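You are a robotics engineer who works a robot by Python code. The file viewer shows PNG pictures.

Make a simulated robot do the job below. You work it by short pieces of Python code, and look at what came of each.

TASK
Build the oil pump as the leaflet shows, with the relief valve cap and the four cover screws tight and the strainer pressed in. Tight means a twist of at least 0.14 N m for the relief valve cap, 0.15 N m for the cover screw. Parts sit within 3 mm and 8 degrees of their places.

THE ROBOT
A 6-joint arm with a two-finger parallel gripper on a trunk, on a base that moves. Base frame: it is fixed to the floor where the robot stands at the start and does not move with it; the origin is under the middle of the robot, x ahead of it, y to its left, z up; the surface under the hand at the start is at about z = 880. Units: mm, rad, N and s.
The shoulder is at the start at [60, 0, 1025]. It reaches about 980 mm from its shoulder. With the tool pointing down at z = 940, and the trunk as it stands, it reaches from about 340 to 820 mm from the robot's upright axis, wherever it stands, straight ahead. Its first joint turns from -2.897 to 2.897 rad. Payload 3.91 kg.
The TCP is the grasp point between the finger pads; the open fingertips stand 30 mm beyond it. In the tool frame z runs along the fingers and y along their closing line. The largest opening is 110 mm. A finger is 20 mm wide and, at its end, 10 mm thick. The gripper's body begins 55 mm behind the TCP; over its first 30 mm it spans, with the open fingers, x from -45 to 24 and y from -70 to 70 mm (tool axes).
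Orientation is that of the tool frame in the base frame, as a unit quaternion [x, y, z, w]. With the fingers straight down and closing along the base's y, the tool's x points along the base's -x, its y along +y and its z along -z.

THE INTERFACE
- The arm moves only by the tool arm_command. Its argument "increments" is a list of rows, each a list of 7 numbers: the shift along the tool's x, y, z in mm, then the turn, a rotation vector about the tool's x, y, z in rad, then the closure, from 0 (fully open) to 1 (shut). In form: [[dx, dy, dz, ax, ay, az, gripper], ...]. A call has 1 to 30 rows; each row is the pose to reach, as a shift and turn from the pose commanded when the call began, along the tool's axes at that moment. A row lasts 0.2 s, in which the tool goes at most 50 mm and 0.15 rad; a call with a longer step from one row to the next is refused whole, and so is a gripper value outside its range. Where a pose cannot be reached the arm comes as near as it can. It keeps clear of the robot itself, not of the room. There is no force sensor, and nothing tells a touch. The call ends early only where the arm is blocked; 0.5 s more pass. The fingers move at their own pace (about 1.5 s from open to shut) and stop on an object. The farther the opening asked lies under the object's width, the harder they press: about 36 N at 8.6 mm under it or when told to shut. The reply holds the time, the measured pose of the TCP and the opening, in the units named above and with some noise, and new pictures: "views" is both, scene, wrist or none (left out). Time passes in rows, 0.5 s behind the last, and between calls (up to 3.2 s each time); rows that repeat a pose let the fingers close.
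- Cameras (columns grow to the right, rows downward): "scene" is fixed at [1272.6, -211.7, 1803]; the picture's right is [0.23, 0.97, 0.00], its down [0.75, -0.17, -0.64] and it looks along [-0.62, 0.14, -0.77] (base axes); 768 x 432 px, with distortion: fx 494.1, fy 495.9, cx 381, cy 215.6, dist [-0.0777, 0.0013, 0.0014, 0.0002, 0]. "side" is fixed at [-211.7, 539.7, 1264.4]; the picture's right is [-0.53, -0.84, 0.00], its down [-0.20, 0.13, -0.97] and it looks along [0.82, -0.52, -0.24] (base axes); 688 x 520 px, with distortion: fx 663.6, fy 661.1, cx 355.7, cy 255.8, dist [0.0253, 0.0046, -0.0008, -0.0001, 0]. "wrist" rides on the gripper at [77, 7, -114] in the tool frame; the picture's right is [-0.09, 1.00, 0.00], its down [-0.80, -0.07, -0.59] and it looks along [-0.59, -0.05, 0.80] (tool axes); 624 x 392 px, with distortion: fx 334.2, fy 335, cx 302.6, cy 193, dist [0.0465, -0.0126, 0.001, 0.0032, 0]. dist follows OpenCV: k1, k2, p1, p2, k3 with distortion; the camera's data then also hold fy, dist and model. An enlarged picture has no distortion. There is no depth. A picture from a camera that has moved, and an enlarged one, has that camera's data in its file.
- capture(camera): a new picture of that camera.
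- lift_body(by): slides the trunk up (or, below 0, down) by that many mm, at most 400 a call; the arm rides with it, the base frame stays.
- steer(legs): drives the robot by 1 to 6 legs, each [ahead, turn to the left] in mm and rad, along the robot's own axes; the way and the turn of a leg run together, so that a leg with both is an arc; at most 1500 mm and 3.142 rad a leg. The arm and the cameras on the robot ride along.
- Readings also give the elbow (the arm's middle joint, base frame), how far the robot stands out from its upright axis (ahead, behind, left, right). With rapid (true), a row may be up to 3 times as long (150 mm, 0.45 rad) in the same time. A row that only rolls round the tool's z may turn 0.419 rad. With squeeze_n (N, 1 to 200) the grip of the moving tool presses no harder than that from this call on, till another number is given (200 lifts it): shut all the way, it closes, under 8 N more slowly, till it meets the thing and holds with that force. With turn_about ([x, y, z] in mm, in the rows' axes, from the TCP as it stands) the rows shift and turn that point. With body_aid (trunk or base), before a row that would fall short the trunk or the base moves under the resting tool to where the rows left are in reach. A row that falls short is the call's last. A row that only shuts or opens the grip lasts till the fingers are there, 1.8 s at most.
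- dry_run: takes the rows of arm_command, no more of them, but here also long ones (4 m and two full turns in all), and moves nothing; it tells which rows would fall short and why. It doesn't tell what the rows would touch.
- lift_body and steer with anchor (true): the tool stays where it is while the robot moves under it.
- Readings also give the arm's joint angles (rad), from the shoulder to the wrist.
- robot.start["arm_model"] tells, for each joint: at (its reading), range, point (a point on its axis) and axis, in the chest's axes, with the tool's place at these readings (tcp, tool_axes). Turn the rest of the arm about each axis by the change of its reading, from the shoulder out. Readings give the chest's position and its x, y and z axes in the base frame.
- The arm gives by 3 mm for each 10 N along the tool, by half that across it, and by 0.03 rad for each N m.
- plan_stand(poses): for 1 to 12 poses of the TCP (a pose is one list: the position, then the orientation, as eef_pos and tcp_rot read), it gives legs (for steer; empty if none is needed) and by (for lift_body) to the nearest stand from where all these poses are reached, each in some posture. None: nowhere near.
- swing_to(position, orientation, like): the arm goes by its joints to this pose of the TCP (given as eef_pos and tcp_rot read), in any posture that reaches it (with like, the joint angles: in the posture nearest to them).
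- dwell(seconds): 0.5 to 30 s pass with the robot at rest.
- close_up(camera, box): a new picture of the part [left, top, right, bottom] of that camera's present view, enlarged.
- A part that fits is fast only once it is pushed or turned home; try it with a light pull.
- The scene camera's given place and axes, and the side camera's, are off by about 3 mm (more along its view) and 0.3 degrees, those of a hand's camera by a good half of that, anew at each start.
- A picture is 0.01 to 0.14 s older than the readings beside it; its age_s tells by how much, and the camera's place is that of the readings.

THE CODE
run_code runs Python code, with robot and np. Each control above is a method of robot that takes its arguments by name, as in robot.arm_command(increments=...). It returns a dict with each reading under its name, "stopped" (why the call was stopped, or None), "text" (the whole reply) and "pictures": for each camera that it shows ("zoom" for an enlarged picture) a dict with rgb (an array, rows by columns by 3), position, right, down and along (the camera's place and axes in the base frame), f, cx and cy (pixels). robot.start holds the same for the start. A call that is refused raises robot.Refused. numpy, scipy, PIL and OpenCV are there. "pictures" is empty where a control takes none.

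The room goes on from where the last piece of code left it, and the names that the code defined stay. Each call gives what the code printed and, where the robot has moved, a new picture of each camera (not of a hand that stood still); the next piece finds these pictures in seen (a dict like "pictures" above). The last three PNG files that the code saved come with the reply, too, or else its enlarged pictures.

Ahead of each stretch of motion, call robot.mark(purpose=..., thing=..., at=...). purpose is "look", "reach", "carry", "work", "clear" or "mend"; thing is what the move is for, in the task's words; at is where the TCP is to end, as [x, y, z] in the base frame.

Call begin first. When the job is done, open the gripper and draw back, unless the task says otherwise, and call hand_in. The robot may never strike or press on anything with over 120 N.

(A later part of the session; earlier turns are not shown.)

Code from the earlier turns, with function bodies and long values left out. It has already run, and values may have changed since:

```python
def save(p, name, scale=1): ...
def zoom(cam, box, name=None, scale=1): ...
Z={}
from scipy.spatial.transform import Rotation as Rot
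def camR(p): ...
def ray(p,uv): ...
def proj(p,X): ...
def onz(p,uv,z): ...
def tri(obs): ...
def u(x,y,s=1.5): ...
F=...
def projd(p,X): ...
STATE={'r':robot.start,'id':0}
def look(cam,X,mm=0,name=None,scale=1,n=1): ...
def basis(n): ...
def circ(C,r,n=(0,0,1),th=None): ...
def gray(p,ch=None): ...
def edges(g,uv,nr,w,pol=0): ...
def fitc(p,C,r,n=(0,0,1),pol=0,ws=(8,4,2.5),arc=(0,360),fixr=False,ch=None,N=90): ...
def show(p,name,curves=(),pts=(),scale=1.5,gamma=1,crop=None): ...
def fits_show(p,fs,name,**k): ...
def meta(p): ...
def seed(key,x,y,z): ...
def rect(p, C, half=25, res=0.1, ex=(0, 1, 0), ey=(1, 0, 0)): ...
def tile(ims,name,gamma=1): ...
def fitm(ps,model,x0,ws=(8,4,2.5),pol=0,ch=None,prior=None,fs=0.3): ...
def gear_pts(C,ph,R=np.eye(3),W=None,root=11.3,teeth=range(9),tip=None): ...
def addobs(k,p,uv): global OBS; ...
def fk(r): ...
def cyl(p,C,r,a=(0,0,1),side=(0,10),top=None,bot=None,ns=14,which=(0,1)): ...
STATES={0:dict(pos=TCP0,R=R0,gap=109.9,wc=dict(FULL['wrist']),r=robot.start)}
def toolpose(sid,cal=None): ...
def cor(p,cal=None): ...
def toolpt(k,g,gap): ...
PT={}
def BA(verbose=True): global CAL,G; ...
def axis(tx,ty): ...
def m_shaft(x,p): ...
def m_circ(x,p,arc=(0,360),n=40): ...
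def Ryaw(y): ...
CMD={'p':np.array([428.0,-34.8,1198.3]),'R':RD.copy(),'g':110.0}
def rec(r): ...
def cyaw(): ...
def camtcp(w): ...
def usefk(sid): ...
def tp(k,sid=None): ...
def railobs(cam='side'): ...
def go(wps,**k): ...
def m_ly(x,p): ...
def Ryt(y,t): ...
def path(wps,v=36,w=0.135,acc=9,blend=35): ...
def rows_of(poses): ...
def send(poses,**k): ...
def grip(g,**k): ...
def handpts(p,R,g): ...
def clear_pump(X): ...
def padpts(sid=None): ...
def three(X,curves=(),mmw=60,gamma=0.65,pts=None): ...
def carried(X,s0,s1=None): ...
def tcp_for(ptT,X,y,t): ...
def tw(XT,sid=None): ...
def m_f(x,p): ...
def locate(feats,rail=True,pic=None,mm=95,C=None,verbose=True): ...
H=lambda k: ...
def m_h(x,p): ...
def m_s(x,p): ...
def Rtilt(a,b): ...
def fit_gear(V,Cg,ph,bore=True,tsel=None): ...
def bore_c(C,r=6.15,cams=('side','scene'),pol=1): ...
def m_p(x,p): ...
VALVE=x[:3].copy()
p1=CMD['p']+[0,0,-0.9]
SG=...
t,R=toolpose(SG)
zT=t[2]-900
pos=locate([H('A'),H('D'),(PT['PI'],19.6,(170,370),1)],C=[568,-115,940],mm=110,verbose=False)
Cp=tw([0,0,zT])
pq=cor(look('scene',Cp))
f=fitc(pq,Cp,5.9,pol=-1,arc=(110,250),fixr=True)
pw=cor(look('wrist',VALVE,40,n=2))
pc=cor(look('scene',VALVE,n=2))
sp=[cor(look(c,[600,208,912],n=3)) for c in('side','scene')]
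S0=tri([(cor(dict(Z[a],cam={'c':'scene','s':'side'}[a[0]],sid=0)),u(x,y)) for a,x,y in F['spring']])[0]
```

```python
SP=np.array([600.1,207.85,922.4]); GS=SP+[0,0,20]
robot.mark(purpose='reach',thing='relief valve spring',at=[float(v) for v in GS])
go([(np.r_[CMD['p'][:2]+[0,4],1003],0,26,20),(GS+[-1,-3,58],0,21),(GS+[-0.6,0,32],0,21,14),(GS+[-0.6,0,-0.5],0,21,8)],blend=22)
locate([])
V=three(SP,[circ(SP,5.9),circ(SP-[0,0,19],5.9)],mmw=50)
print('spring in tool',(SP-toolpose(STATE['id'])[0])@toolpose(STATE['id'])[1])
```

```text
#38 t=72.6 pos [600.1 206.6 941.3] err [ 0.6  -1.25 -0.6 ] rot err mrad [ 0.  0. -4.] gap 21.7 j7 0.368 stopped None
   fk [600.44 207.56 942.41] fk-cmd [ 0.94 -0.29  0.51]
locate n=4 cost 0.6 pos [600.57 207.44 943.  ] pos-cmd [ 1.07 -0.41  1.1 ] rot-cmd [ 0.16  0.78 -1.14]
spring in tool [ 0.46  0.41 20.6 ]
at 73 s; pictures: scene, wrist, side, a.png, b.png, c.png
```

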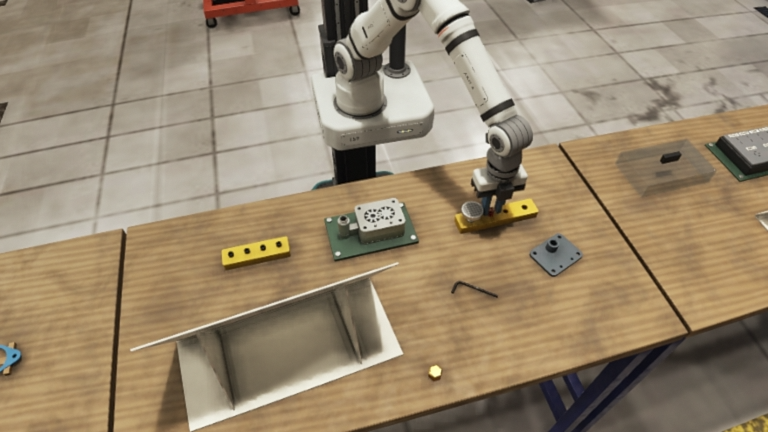

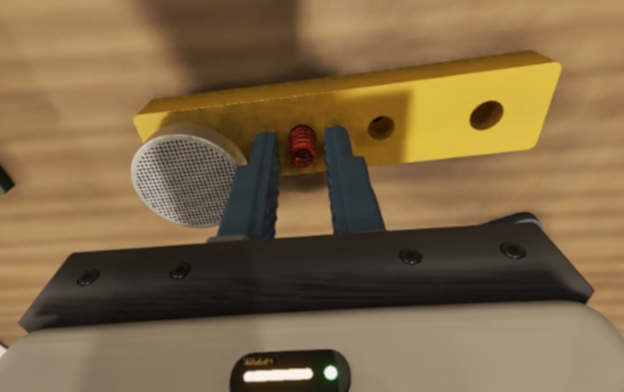

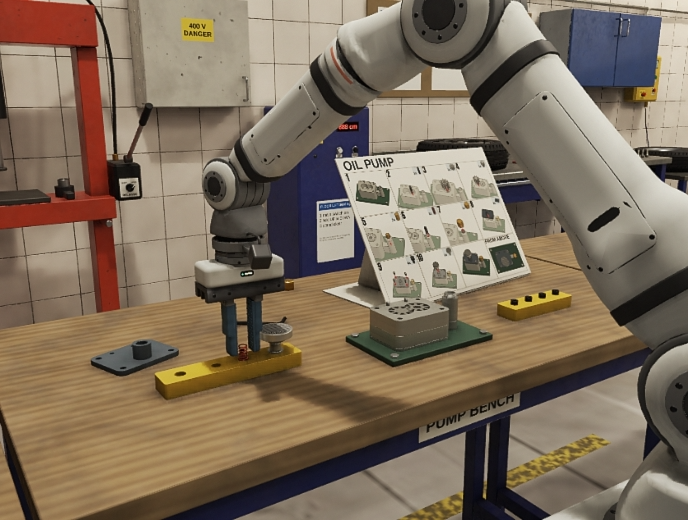

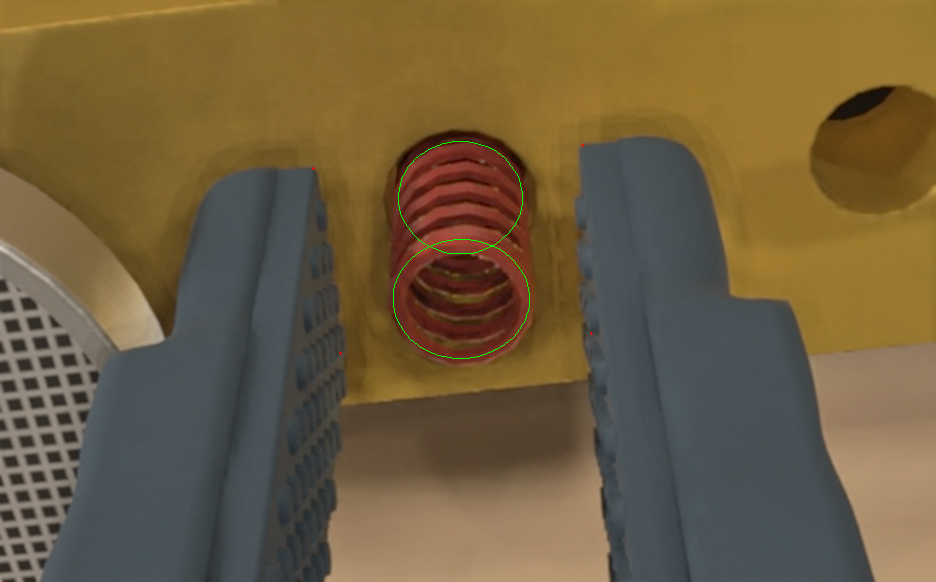

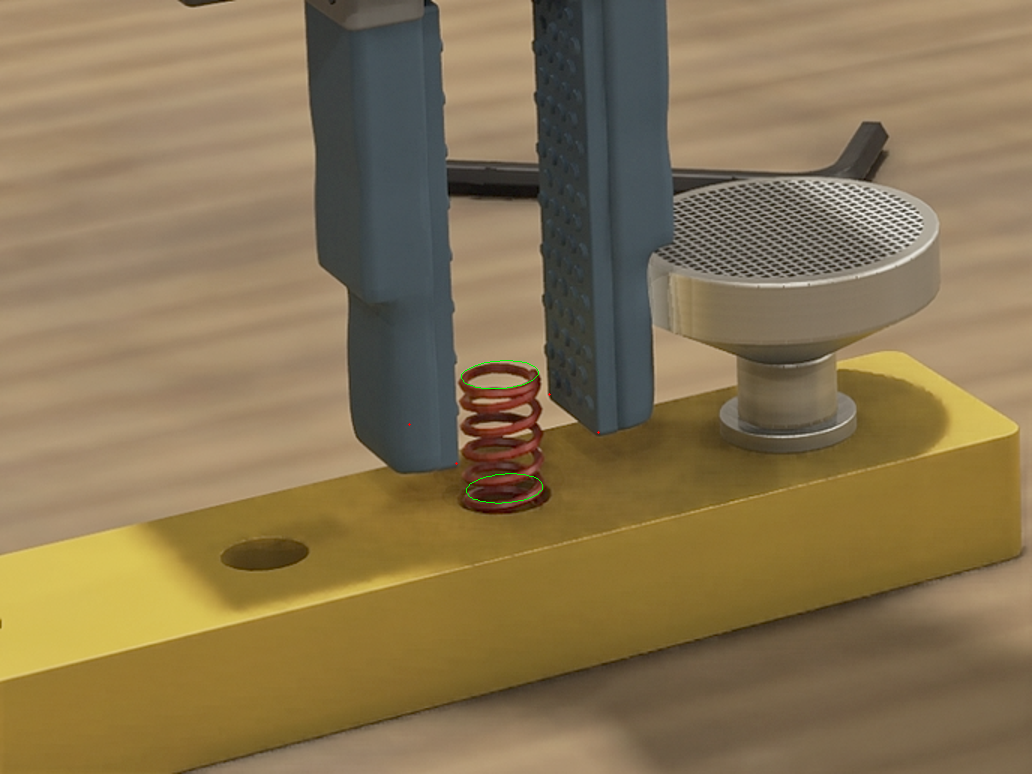

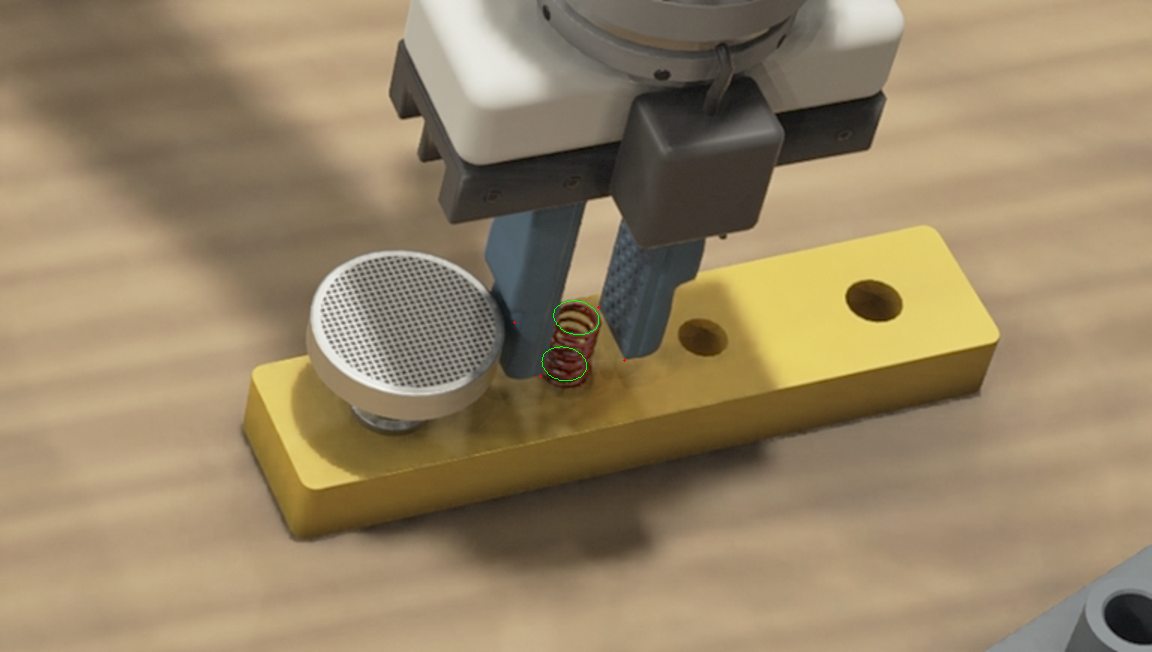

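```python
p1=CMD['p']+[-0.3,0.35,-1.5]
send([(p1,CMD['R'],21,0.,0.),(p1,CMD['R'],6,0.,0.)]); SG=STATE['id']
locate([]); t,R=toolpose(SG); sT=(SP-t)@R; print(sT)
robot.mark(purpose='carry',thing='relief valve spring',at=[571.5,-139.0,981])
go([(p1+[0,0,34],0,6,6)])
locate([]); Cs=tw(sT)
V=three(Cs-[0,0,18],[circ(Cs,5.9),circ(Cs-[0,0,36],5.9)],mmw=50)
```

```text
#39 t=74.1 pos [599.7 208.  941.4] err [ 0.5 -0.2  1. ] rot err mrad [ 0.  0. -4.] gap 11.7 j7 0.368 stopped None
locate n=4 cost 0.8 pos [599.59 207.92 942.18] pos-cmd [ 0.39 -0.28  1.78] rot-cmd [ 0.1   1.24 -0.08]
[-0.54 -0.07 19.78]
#40 t=76.0 pos [599.2 207.9 973.8] err [ 0.  -0.3 -0.6] rot err mrad [ 0.  0. -4.] gap 11.7 j7 0.37 stopped None
   fk [599.91 207.97 974.87] fk-cmd [ 0.71 -0.23  0.47]
locate n=4 cost 0.4 pos [600.15 207.99 975.07] pos-cmd [ 0.95 -0.21  0.67] rot-cmd [-0.21  1.61 -1.94]
at 76 s; pictures: scene, wrist, side, a.png, b.png, c.png
```

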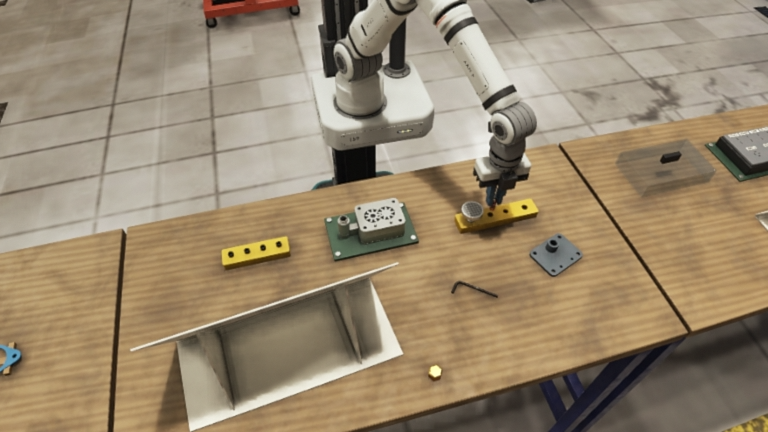

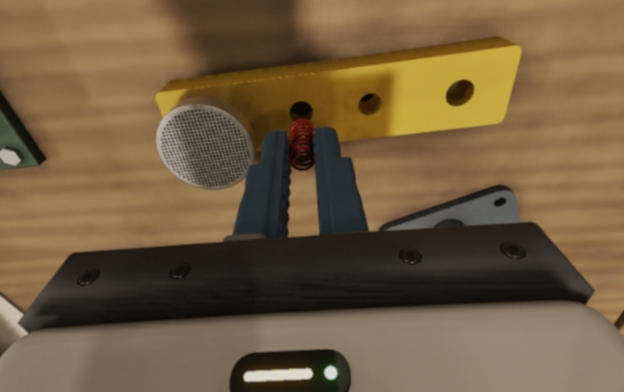

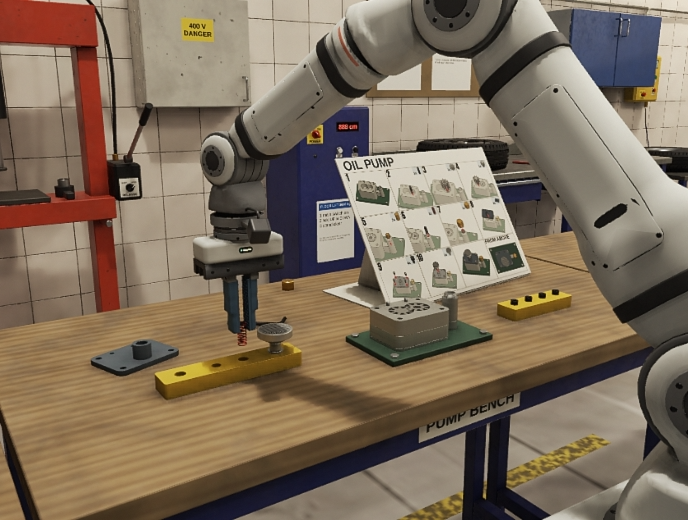

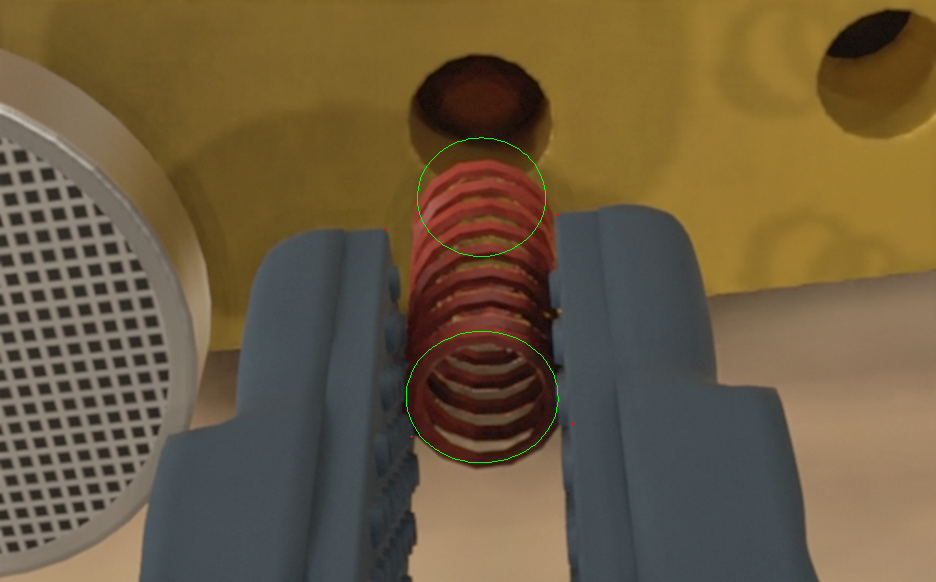

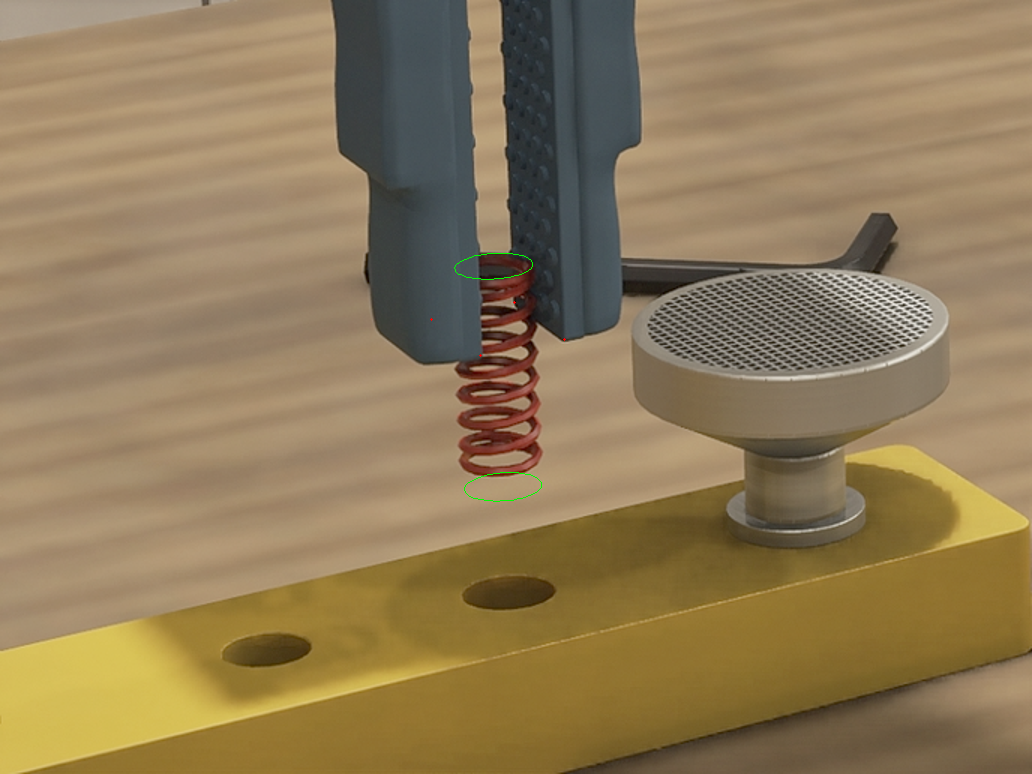

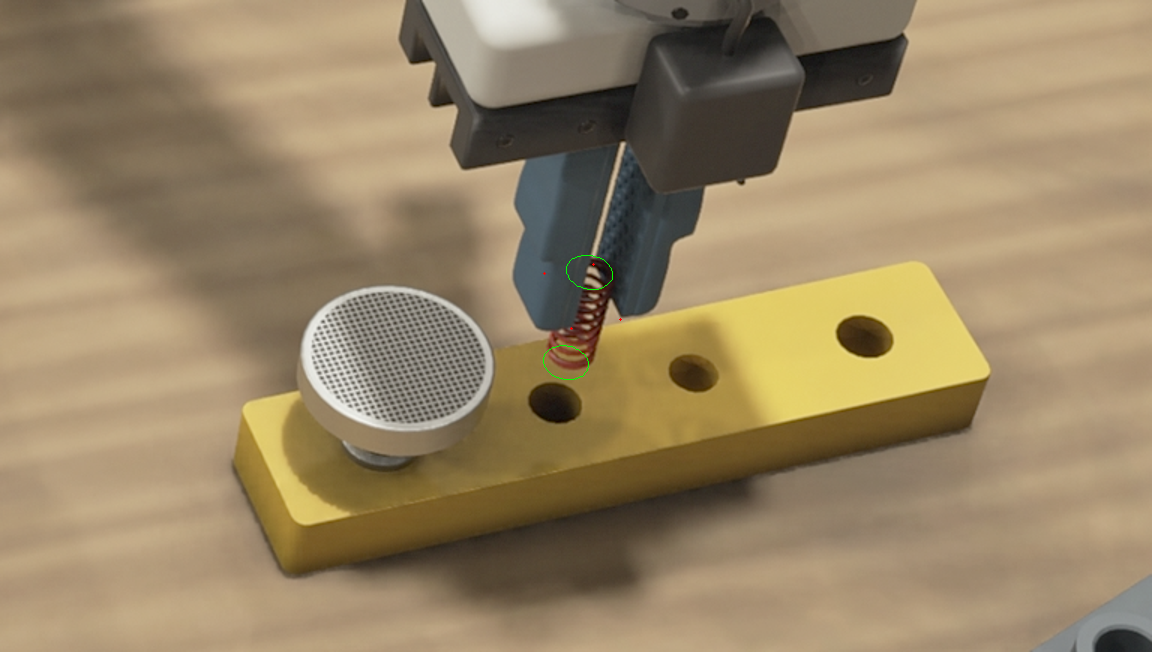

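```python
go([(np.r_[CMD['p'][:2]+[0,-3],1022],0,6,22),([VALVE[0]-1,VALVE[1]+4,1022],0,6,32),([570.35,-139.0,1003.8],0,6,7)],blend=22)
locate([H('A'),H('D'),(PT['PI'],19.6,(170,370),1)],C=[568,-115,940],mm=110,verbose=False)
Cs=tw(sT); Bs=tw(sT+[0,0,31.5]); print(Bs,VALVE)
V=three(Bs+[0,0,6],[circ(Cs,5.9),circ(Bs,5.9),circ(VALVE,8.0)],mmw=50)
```

```text
#41 t=79.8 pos [ 570.5 -138.4 1002.8] err [ 0.15  0.6  -1.  ] rot err mrad [ 0.  0. -4.] gap 11.7 j7 -0.265 stopped None
   fk [ 570.43 -139.53 1003.48] fk-cmd [ 0.08 -0.53 -0.32]
locate n=7 cost 1.2 pos [ 570.55 -138.9  1003.75] pos-cmd [ 0.2   0.1  -0.05] rot-cmd [ 0.76  1.44 -1.55]
[ 571.01 -138.93  952.47] [ 571.49 -139.05  950.08]
at 80 s; pictures: scene, wrist, side, a.png, b.png, c.png
```

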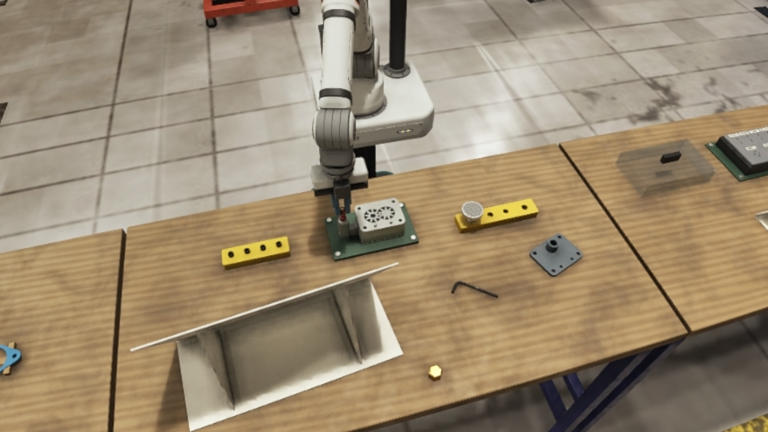

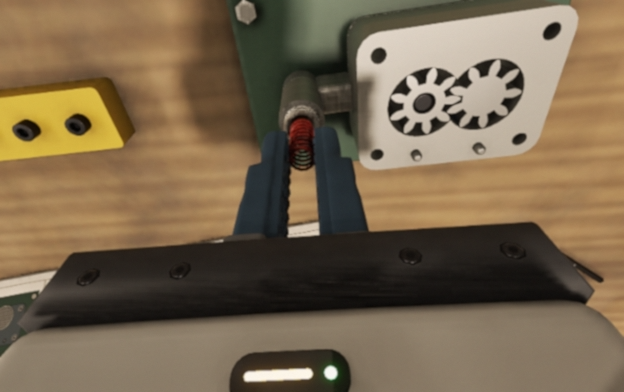

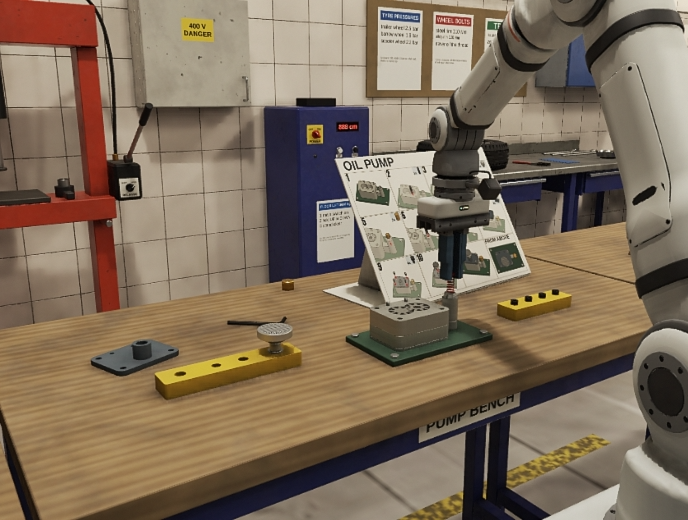

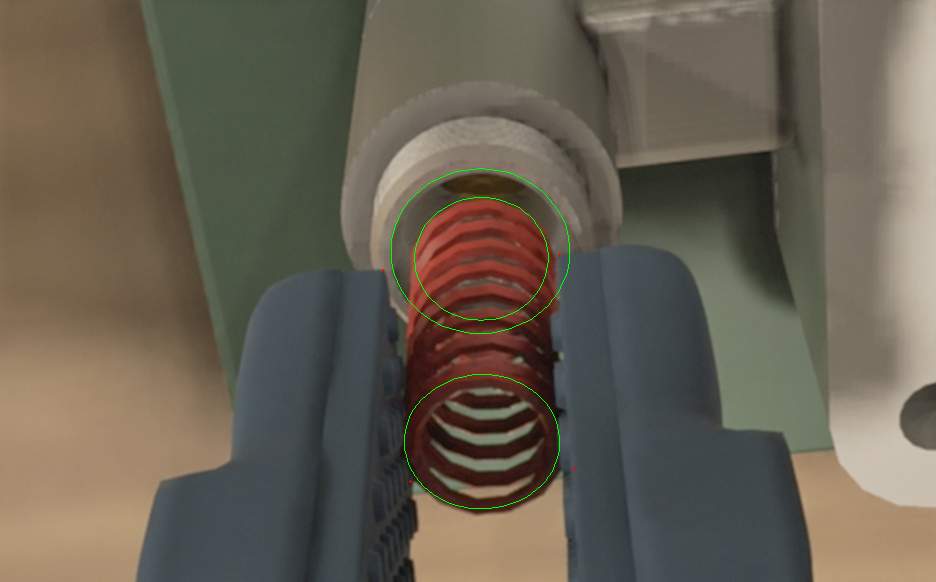

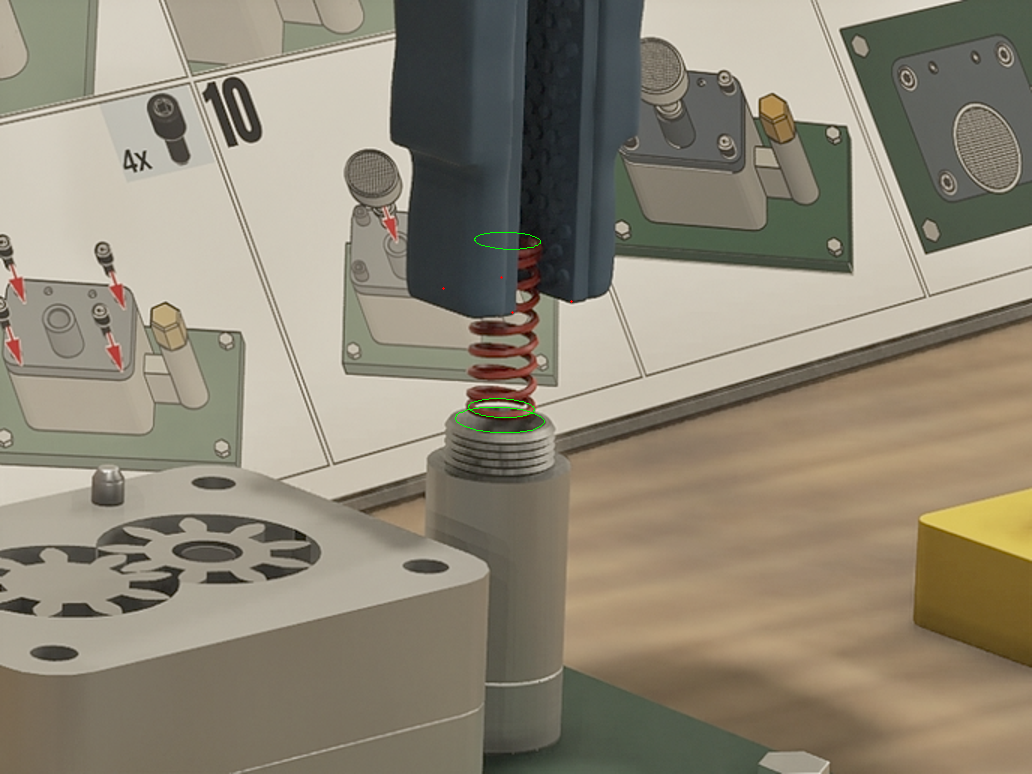

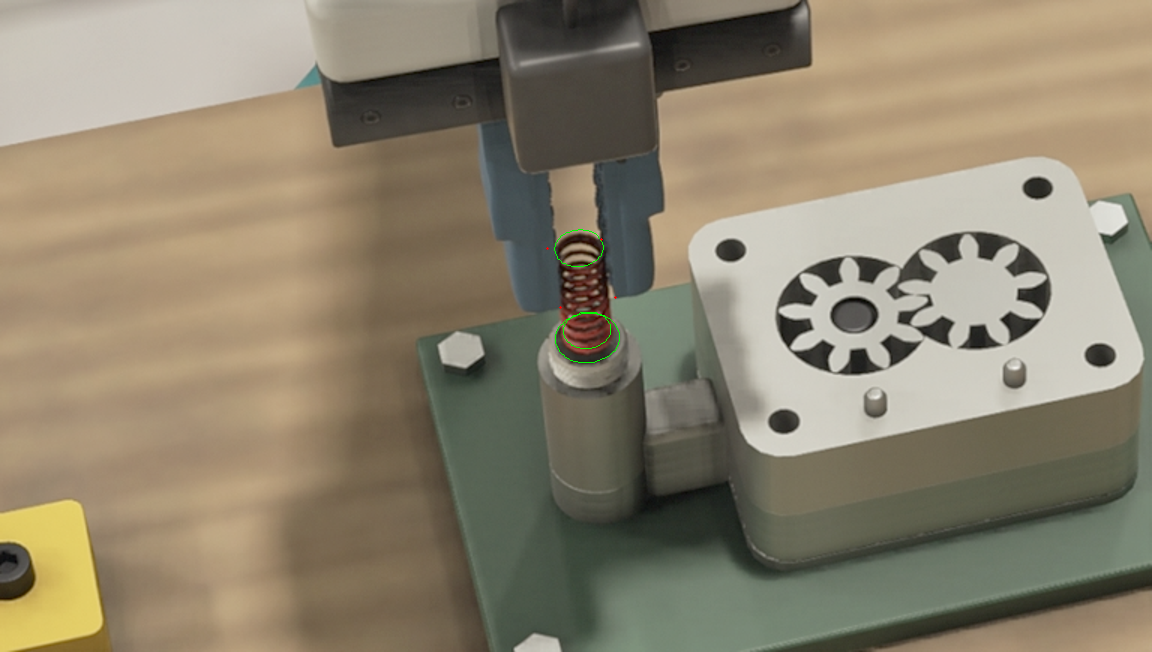

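```python
go([(np.r_[CMD['p'][:2]+[0.1,-0.05],981.0],0,6,5)])
pos=locate([H('A'),H('D'),(PT['PI'],19.6,(170,370),1)],C=[568,-115,940],mm=110,verbose=False)
if pos[2]<982.5:
    robot.mark(purpose='clear',thing='relief valve spring',at=[float(v) for v in CMD['p']])
    grip(28)
ps_=cor(look('side',VALVE,n=2)); pc=cor(look('scene',VALVE,n=2))
tile([np.array(show(ps_,None,[circ(VALVE+[0,0,6],5.9)],scale=3,gamma=.55))[500:1000,780:1280],np.array(show(pc,None,scale=3,gamma=.55))[400:900,900:1400]],'a.png')
pcap=[cor(look(c,[936,-28,895],n=3)) for c in('side','scene')]
C0=tri([(cor(dict(Z[a],cam={'c':'scene','s':'side'}[a[0]],sid=0)),u(x,y)) for a,x,y in F['cap']])[0]; print(C0)
tile([rect(pcap[1],C0,20,0.08),rect(pcap[0],C0,20,0.08)],'b.png',0.8)
p=zoom('scene',[290,0,460,200],'c.png',1.6)
```

```text
#42 t=81.2 pos [ 570.7 -139.5  981.6] err [ 0.25 -0.45  0.6 ] rot err mrad [ 0.  0. -4.] gap 11.7 j7 -0.264 stopped None
   fk [ 570.8  -138.56  980.85] fk-cmd [ 0.35  0.49 -0.15]
locate n=7 cost 2.1 pos [ 571.27 -138.76  981.32] pos-cmd [0.82 0.29 0.32] rot-cmd [ 0.86  3.05 -0.97]
#43 t=82.0 pos [ 570.9 -139.5  981.4] err [ 0.45 -0.45  0.4 ] rot err mrad [ 0.  0. -4.] gap 27.6 j7 -0.264 stopped None
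[937.29 -30.44 898.8 ]
at 82 s; pictures: scene, wrist, side, a.png, b.png, c.png
```

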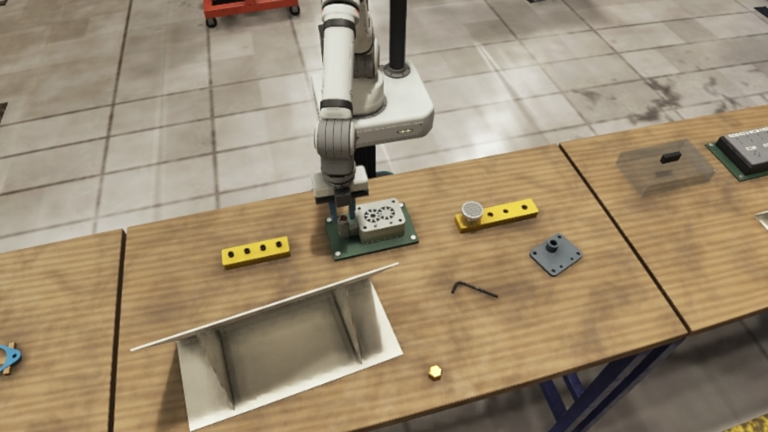

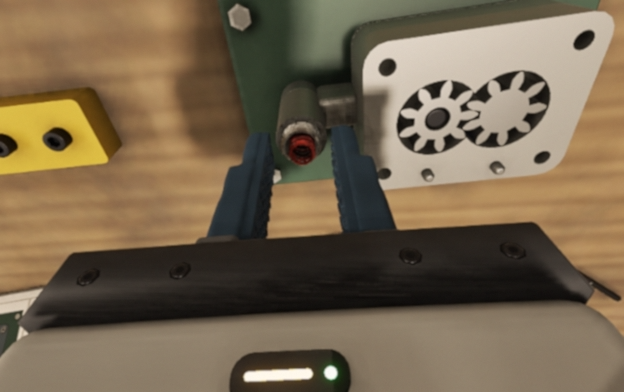

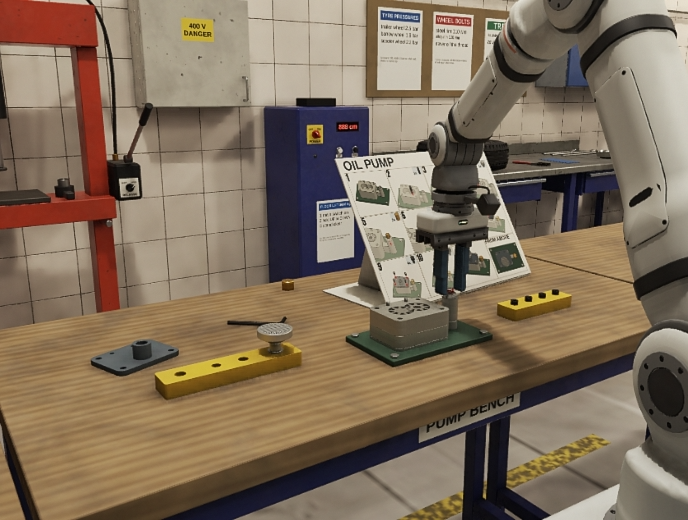

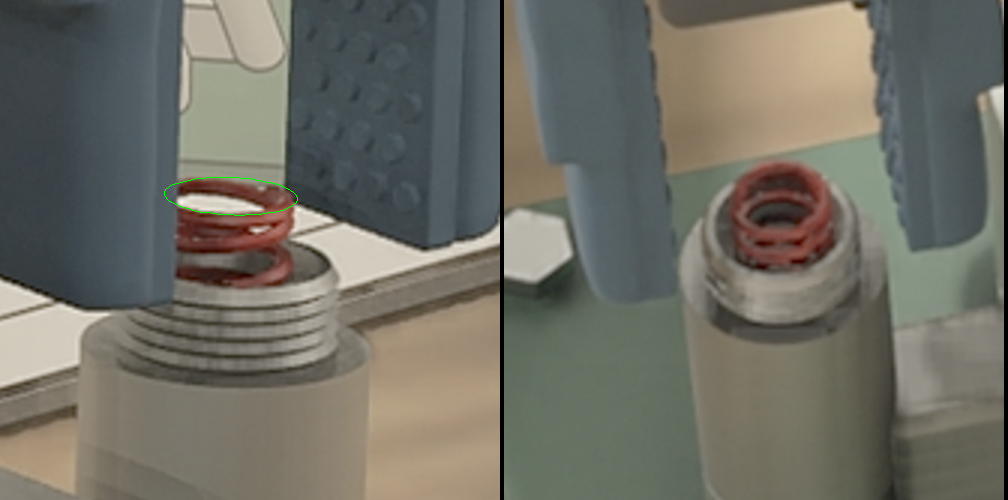

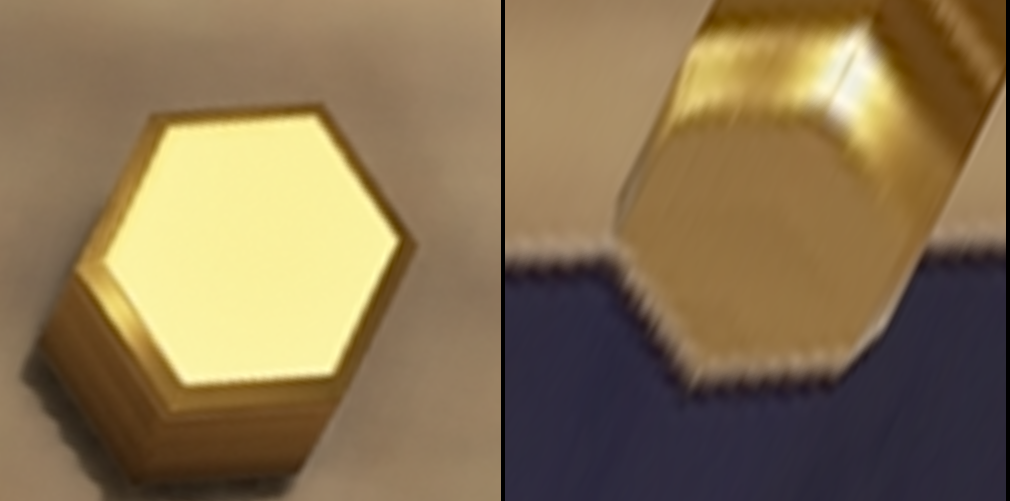

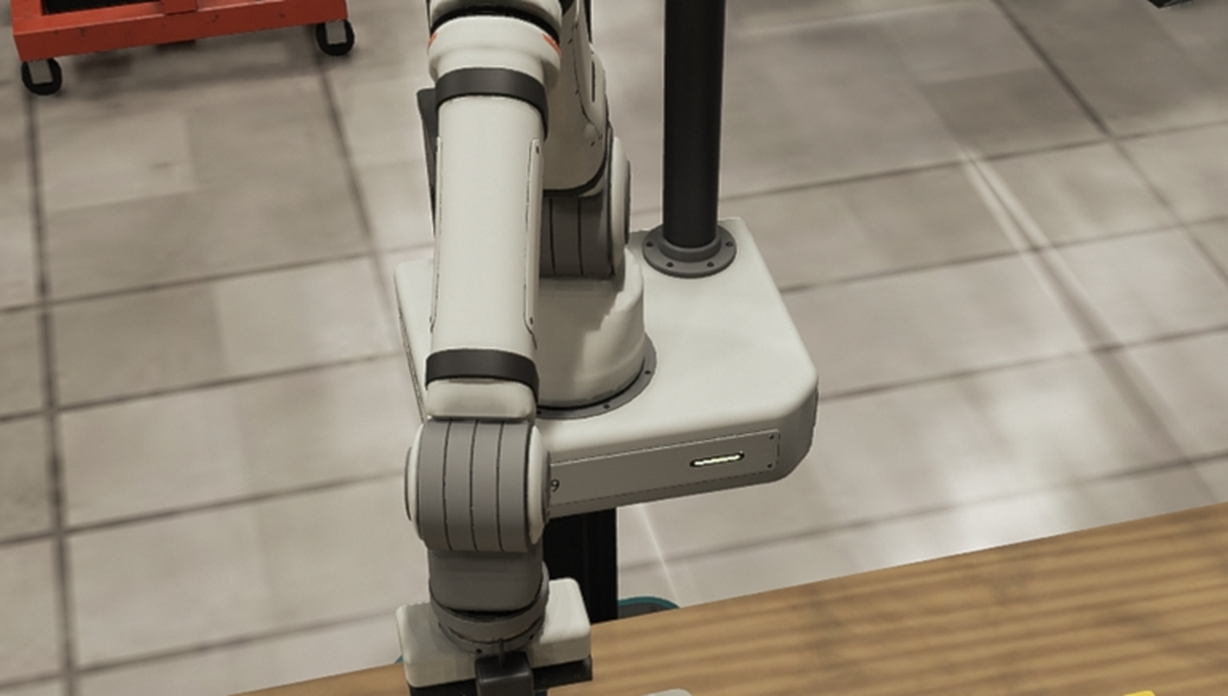

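```python
pcs=pcap
def hexm(x,r):
    X=[];N=[];T=[]
    for k in range(6):
        a=x[3]+k*np.pi/3; n=np.array([np.cos(a),np.sin(a),0]); t=np.array([-n[1],n[0],0]); s=np.linspace(-0.42,0.42,7)*r
        X.append(x[:3]+r*n+np.outer(s,t)); N.append(np.tile(n,(7,1))); T.append(np.tile(t,(7,1)))
    return np.concatenate(X),np.concatenate(N),np.concatenate(T)
x,rms,e=fitm([pcap[1]],lambda x,p:hexm(np.r_[x[:2],899.0,x[2]],x[3]),[937.3,-30.3,np.radians(3.5),10.4],pol=-1,ws=(4,3,2)); print(x,np.degrees(x[2]),rms)
CAP=np.r_[x[:2],899.0]; YC=x[2]+np.pi/3-np.pi/2
robot.mark(purpose='reach',thing='relief valve cap',at=[float(CAP[0]),float(CAP[1]),919])
go([(CMD['p']+[0,0,22],0,28,16),(CMD['p']+[6,14,42],-0.15,38,16)])
def chestT(r):
    T=np.eye(4); T[:3,:3]=np.array(r['chest axes']).T; T[:3,3]=r['chest position']; return T
r0=STATE['r']; r=robot.steer(legs=[[165,0.25]]); print(r['text'])
D=chestT(r)@np.linalg.inv(chestT(r0)); dyaw=np.arctan2(D[1,0],D[0,0]); Rz=Rot.from_euler('z',dyaw).as_matrix()
c0=np.array(r0['chest position']); c1=np.array(r['chest position'])
CMD['p']=c1+Rz@(CMD['p']-c0); CMD['yaw']+=dyaw; CMD['R']=Ryt(CMD['yaw'],0); rec(r); usefk(STATE['id']); print(dyaw,CMD['p'],STATES[STATE['id']]['pos'])
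V=three(tw([0,0,20]),mmw=200)
```

```text
[937.38 -30.48   0.07  10.3 ] 3.7327538522552417 0.1782130626852136
#44 t=84.0 pos [ 576.1 -126.9 1023.9] err [-0.35 -1.85  0.9 ] rot err mrad [-1.99  0.15  1.83] gap 37.9 j7 -0.087 stopped None
   fk [ 576.98 -125.19 1023.8 ] fk-cmd [ 0.53 -0.14  0.8 ]
t: 86.1
eef_pos: [754.5, 33.4, 1023.3]
tcp_rot: [-0.052, 0.999, -0.002, 0.0]
finger_gap: 37.9
joint angles: [0.237, 0.403, 0.0, 1.686, -0.002, 1.054, -0.087]
elbow: [419.2, 26.9, 1380.1]
trunk travel left (down, up): [-450.0, 160.0]
robot x, y, heading: [166.7, 10.4, 0.259]
stands out: [627.0, 260.0, 263.0, 263.0]
chest position: [164.4, 8.9, 1024.9]
chest axes: [[0.9678, 0.2517, 0.0002], [-0.2517, 0.9678, -0.0001], [-0.0002, 0.0, 1.0]]
#45 t=86.1 pos [ 754.5   33.4 1023.3] err [1.22 0.56 0.3 ] rot err mrad [-3.99 -0.21 -0.43] gap 37.9 j7 -0.087 stopped None
0.25443775219974096 [ 753.28   32.84 1023.  ] [ 753.82   32.84 1022.98]
at 86 s; pictures: scene, wrist, side, a.png, b.png, c.png
```

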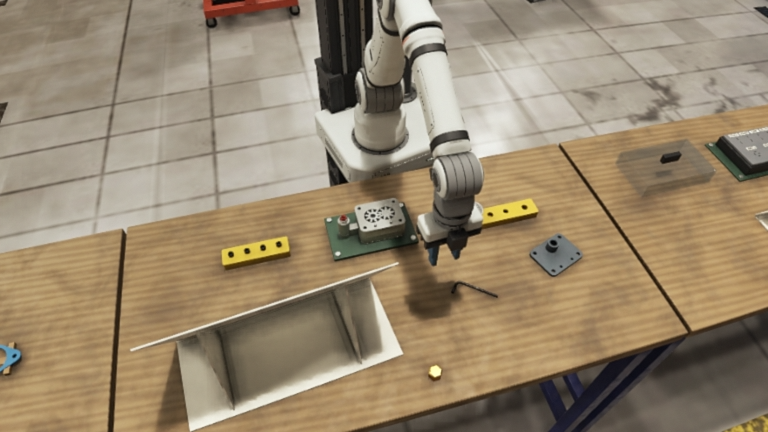

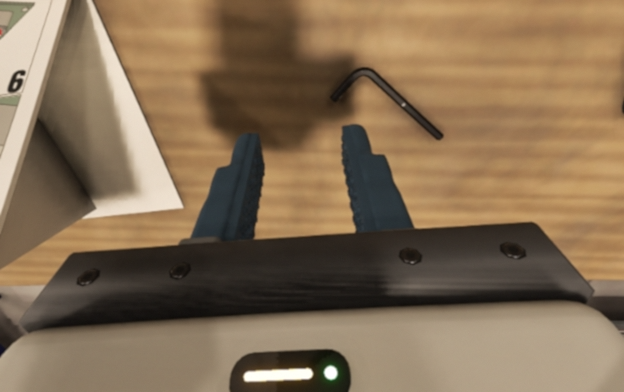

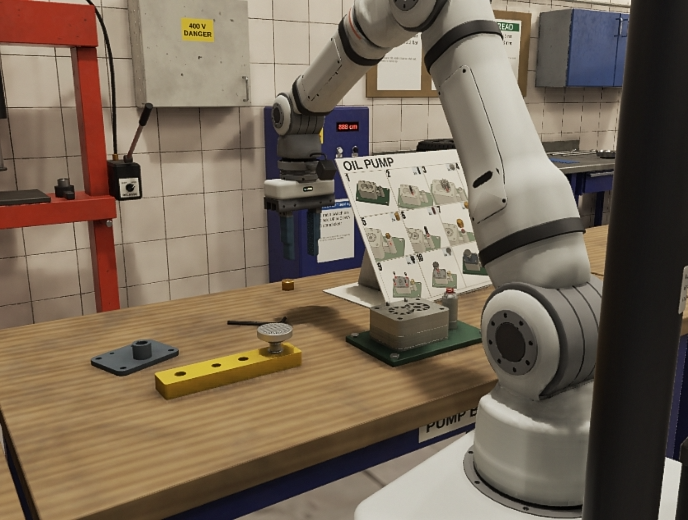

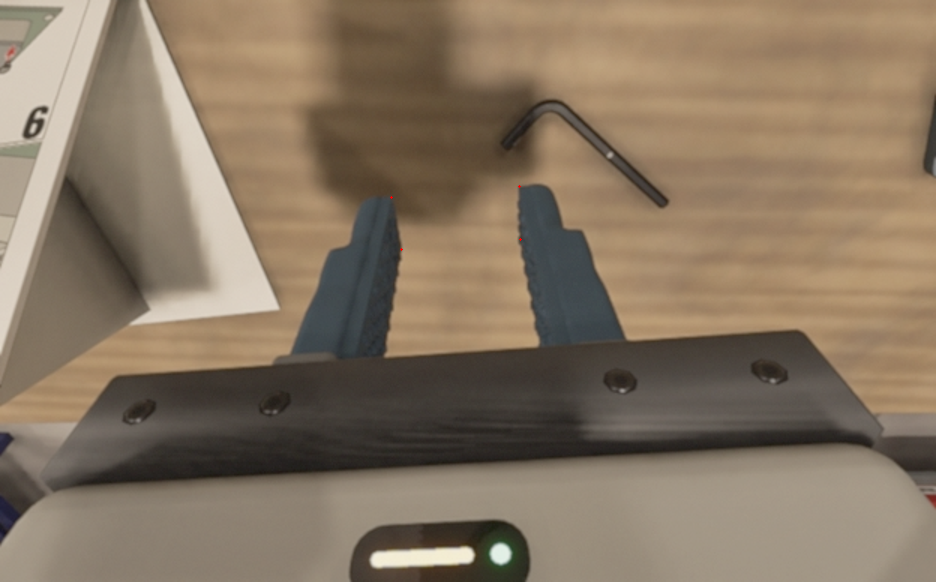

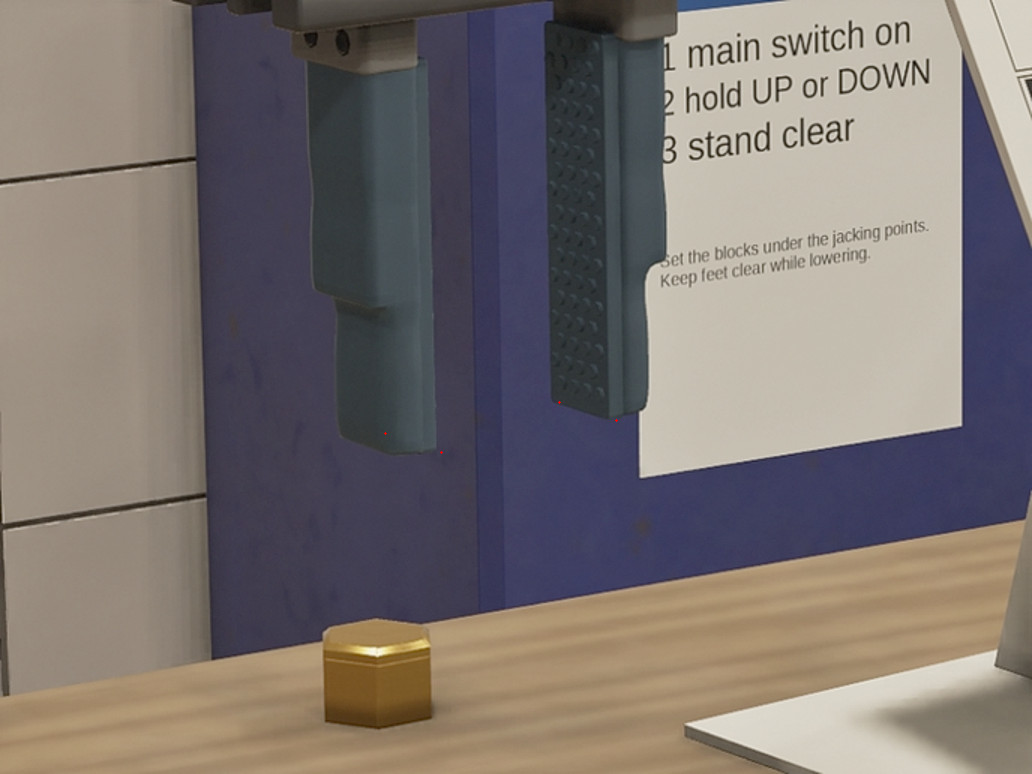

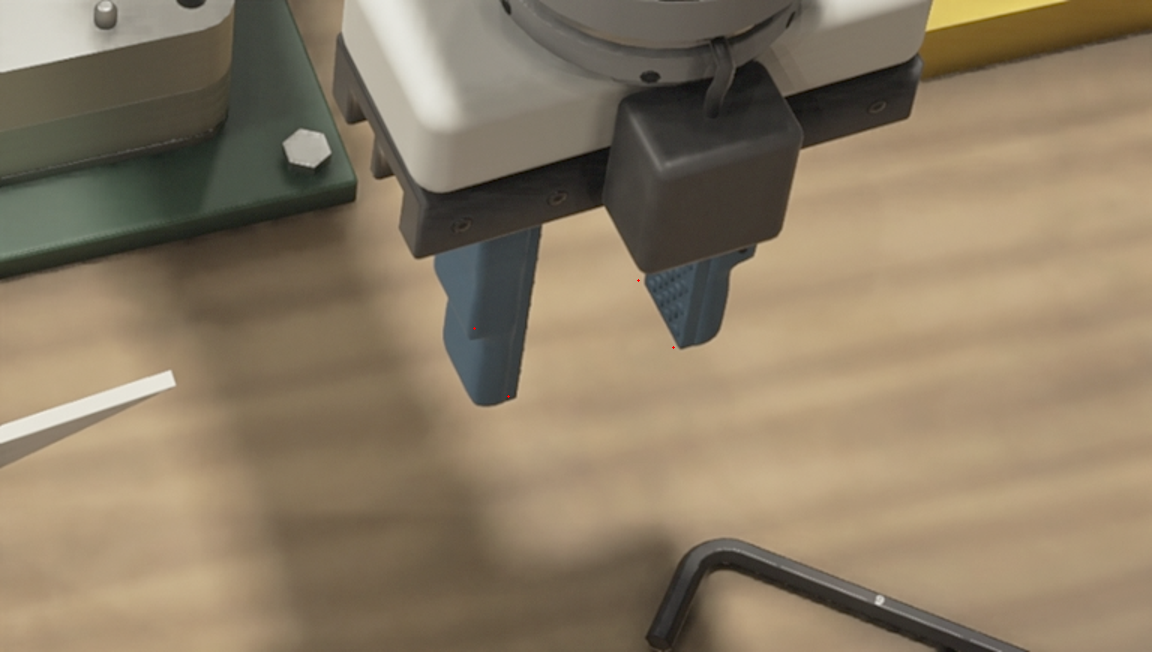

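```python
GC=CAP+[0,-1.2,17]
pp=path([([860,25,985],-0.25,38),([930,-8,962],YC,38,28),(GC+[0,0,22],YC,38,12)],blend=30)
print(robot.dry_run(increments=rows_of(pp+[(GC,Ryt(YC,0),38)]))['text'])
def seg_d(X,a,b):
    t=np.clip((X-a)@(b-a)/((b-a)@(b-a)),0,1); return np.linalg.norm(X-(a+t[:,None]*(b-a)),axis=1).min()
LE=(np.array([728.,-127,884]),np.array([845.,-87,1144]))
print([round(seg_d(handpts(*q[:3]),*LE)) for q in pp])
send(pp); locate([])
print(STATE['r']['elbow'])
V=three(CAP,[],mmw=60,pts=hexm(np.r_[CAP,x[2]],10.3)[0])
p=zoom('scene',[340,180,500,390],'c.png',1.5)
```

```text
every row is in reach
[71, 66, 57, 52, 59, 57, 61, 68, 73, 76, 80, 81]
#46 t=89.0 pos [938.9 -30.8 937.5] err [ 1.52  0.88 -0.5 ] rot err mrad [-3.44  2.86  4.4 ] gap 37.9 j7 0.377 stopped None
locate n=4 cost 3.3 pos [939.25 -31.58 938.3 ] pos-cmd [1.87 0.1  0.3 ] rot-cmd [-4.25  2.67  4.67]
[577.3, -3.1, 1214.8]
at 89 s; pictures: scene, wrist, side, a.png, b.png, c.png
```

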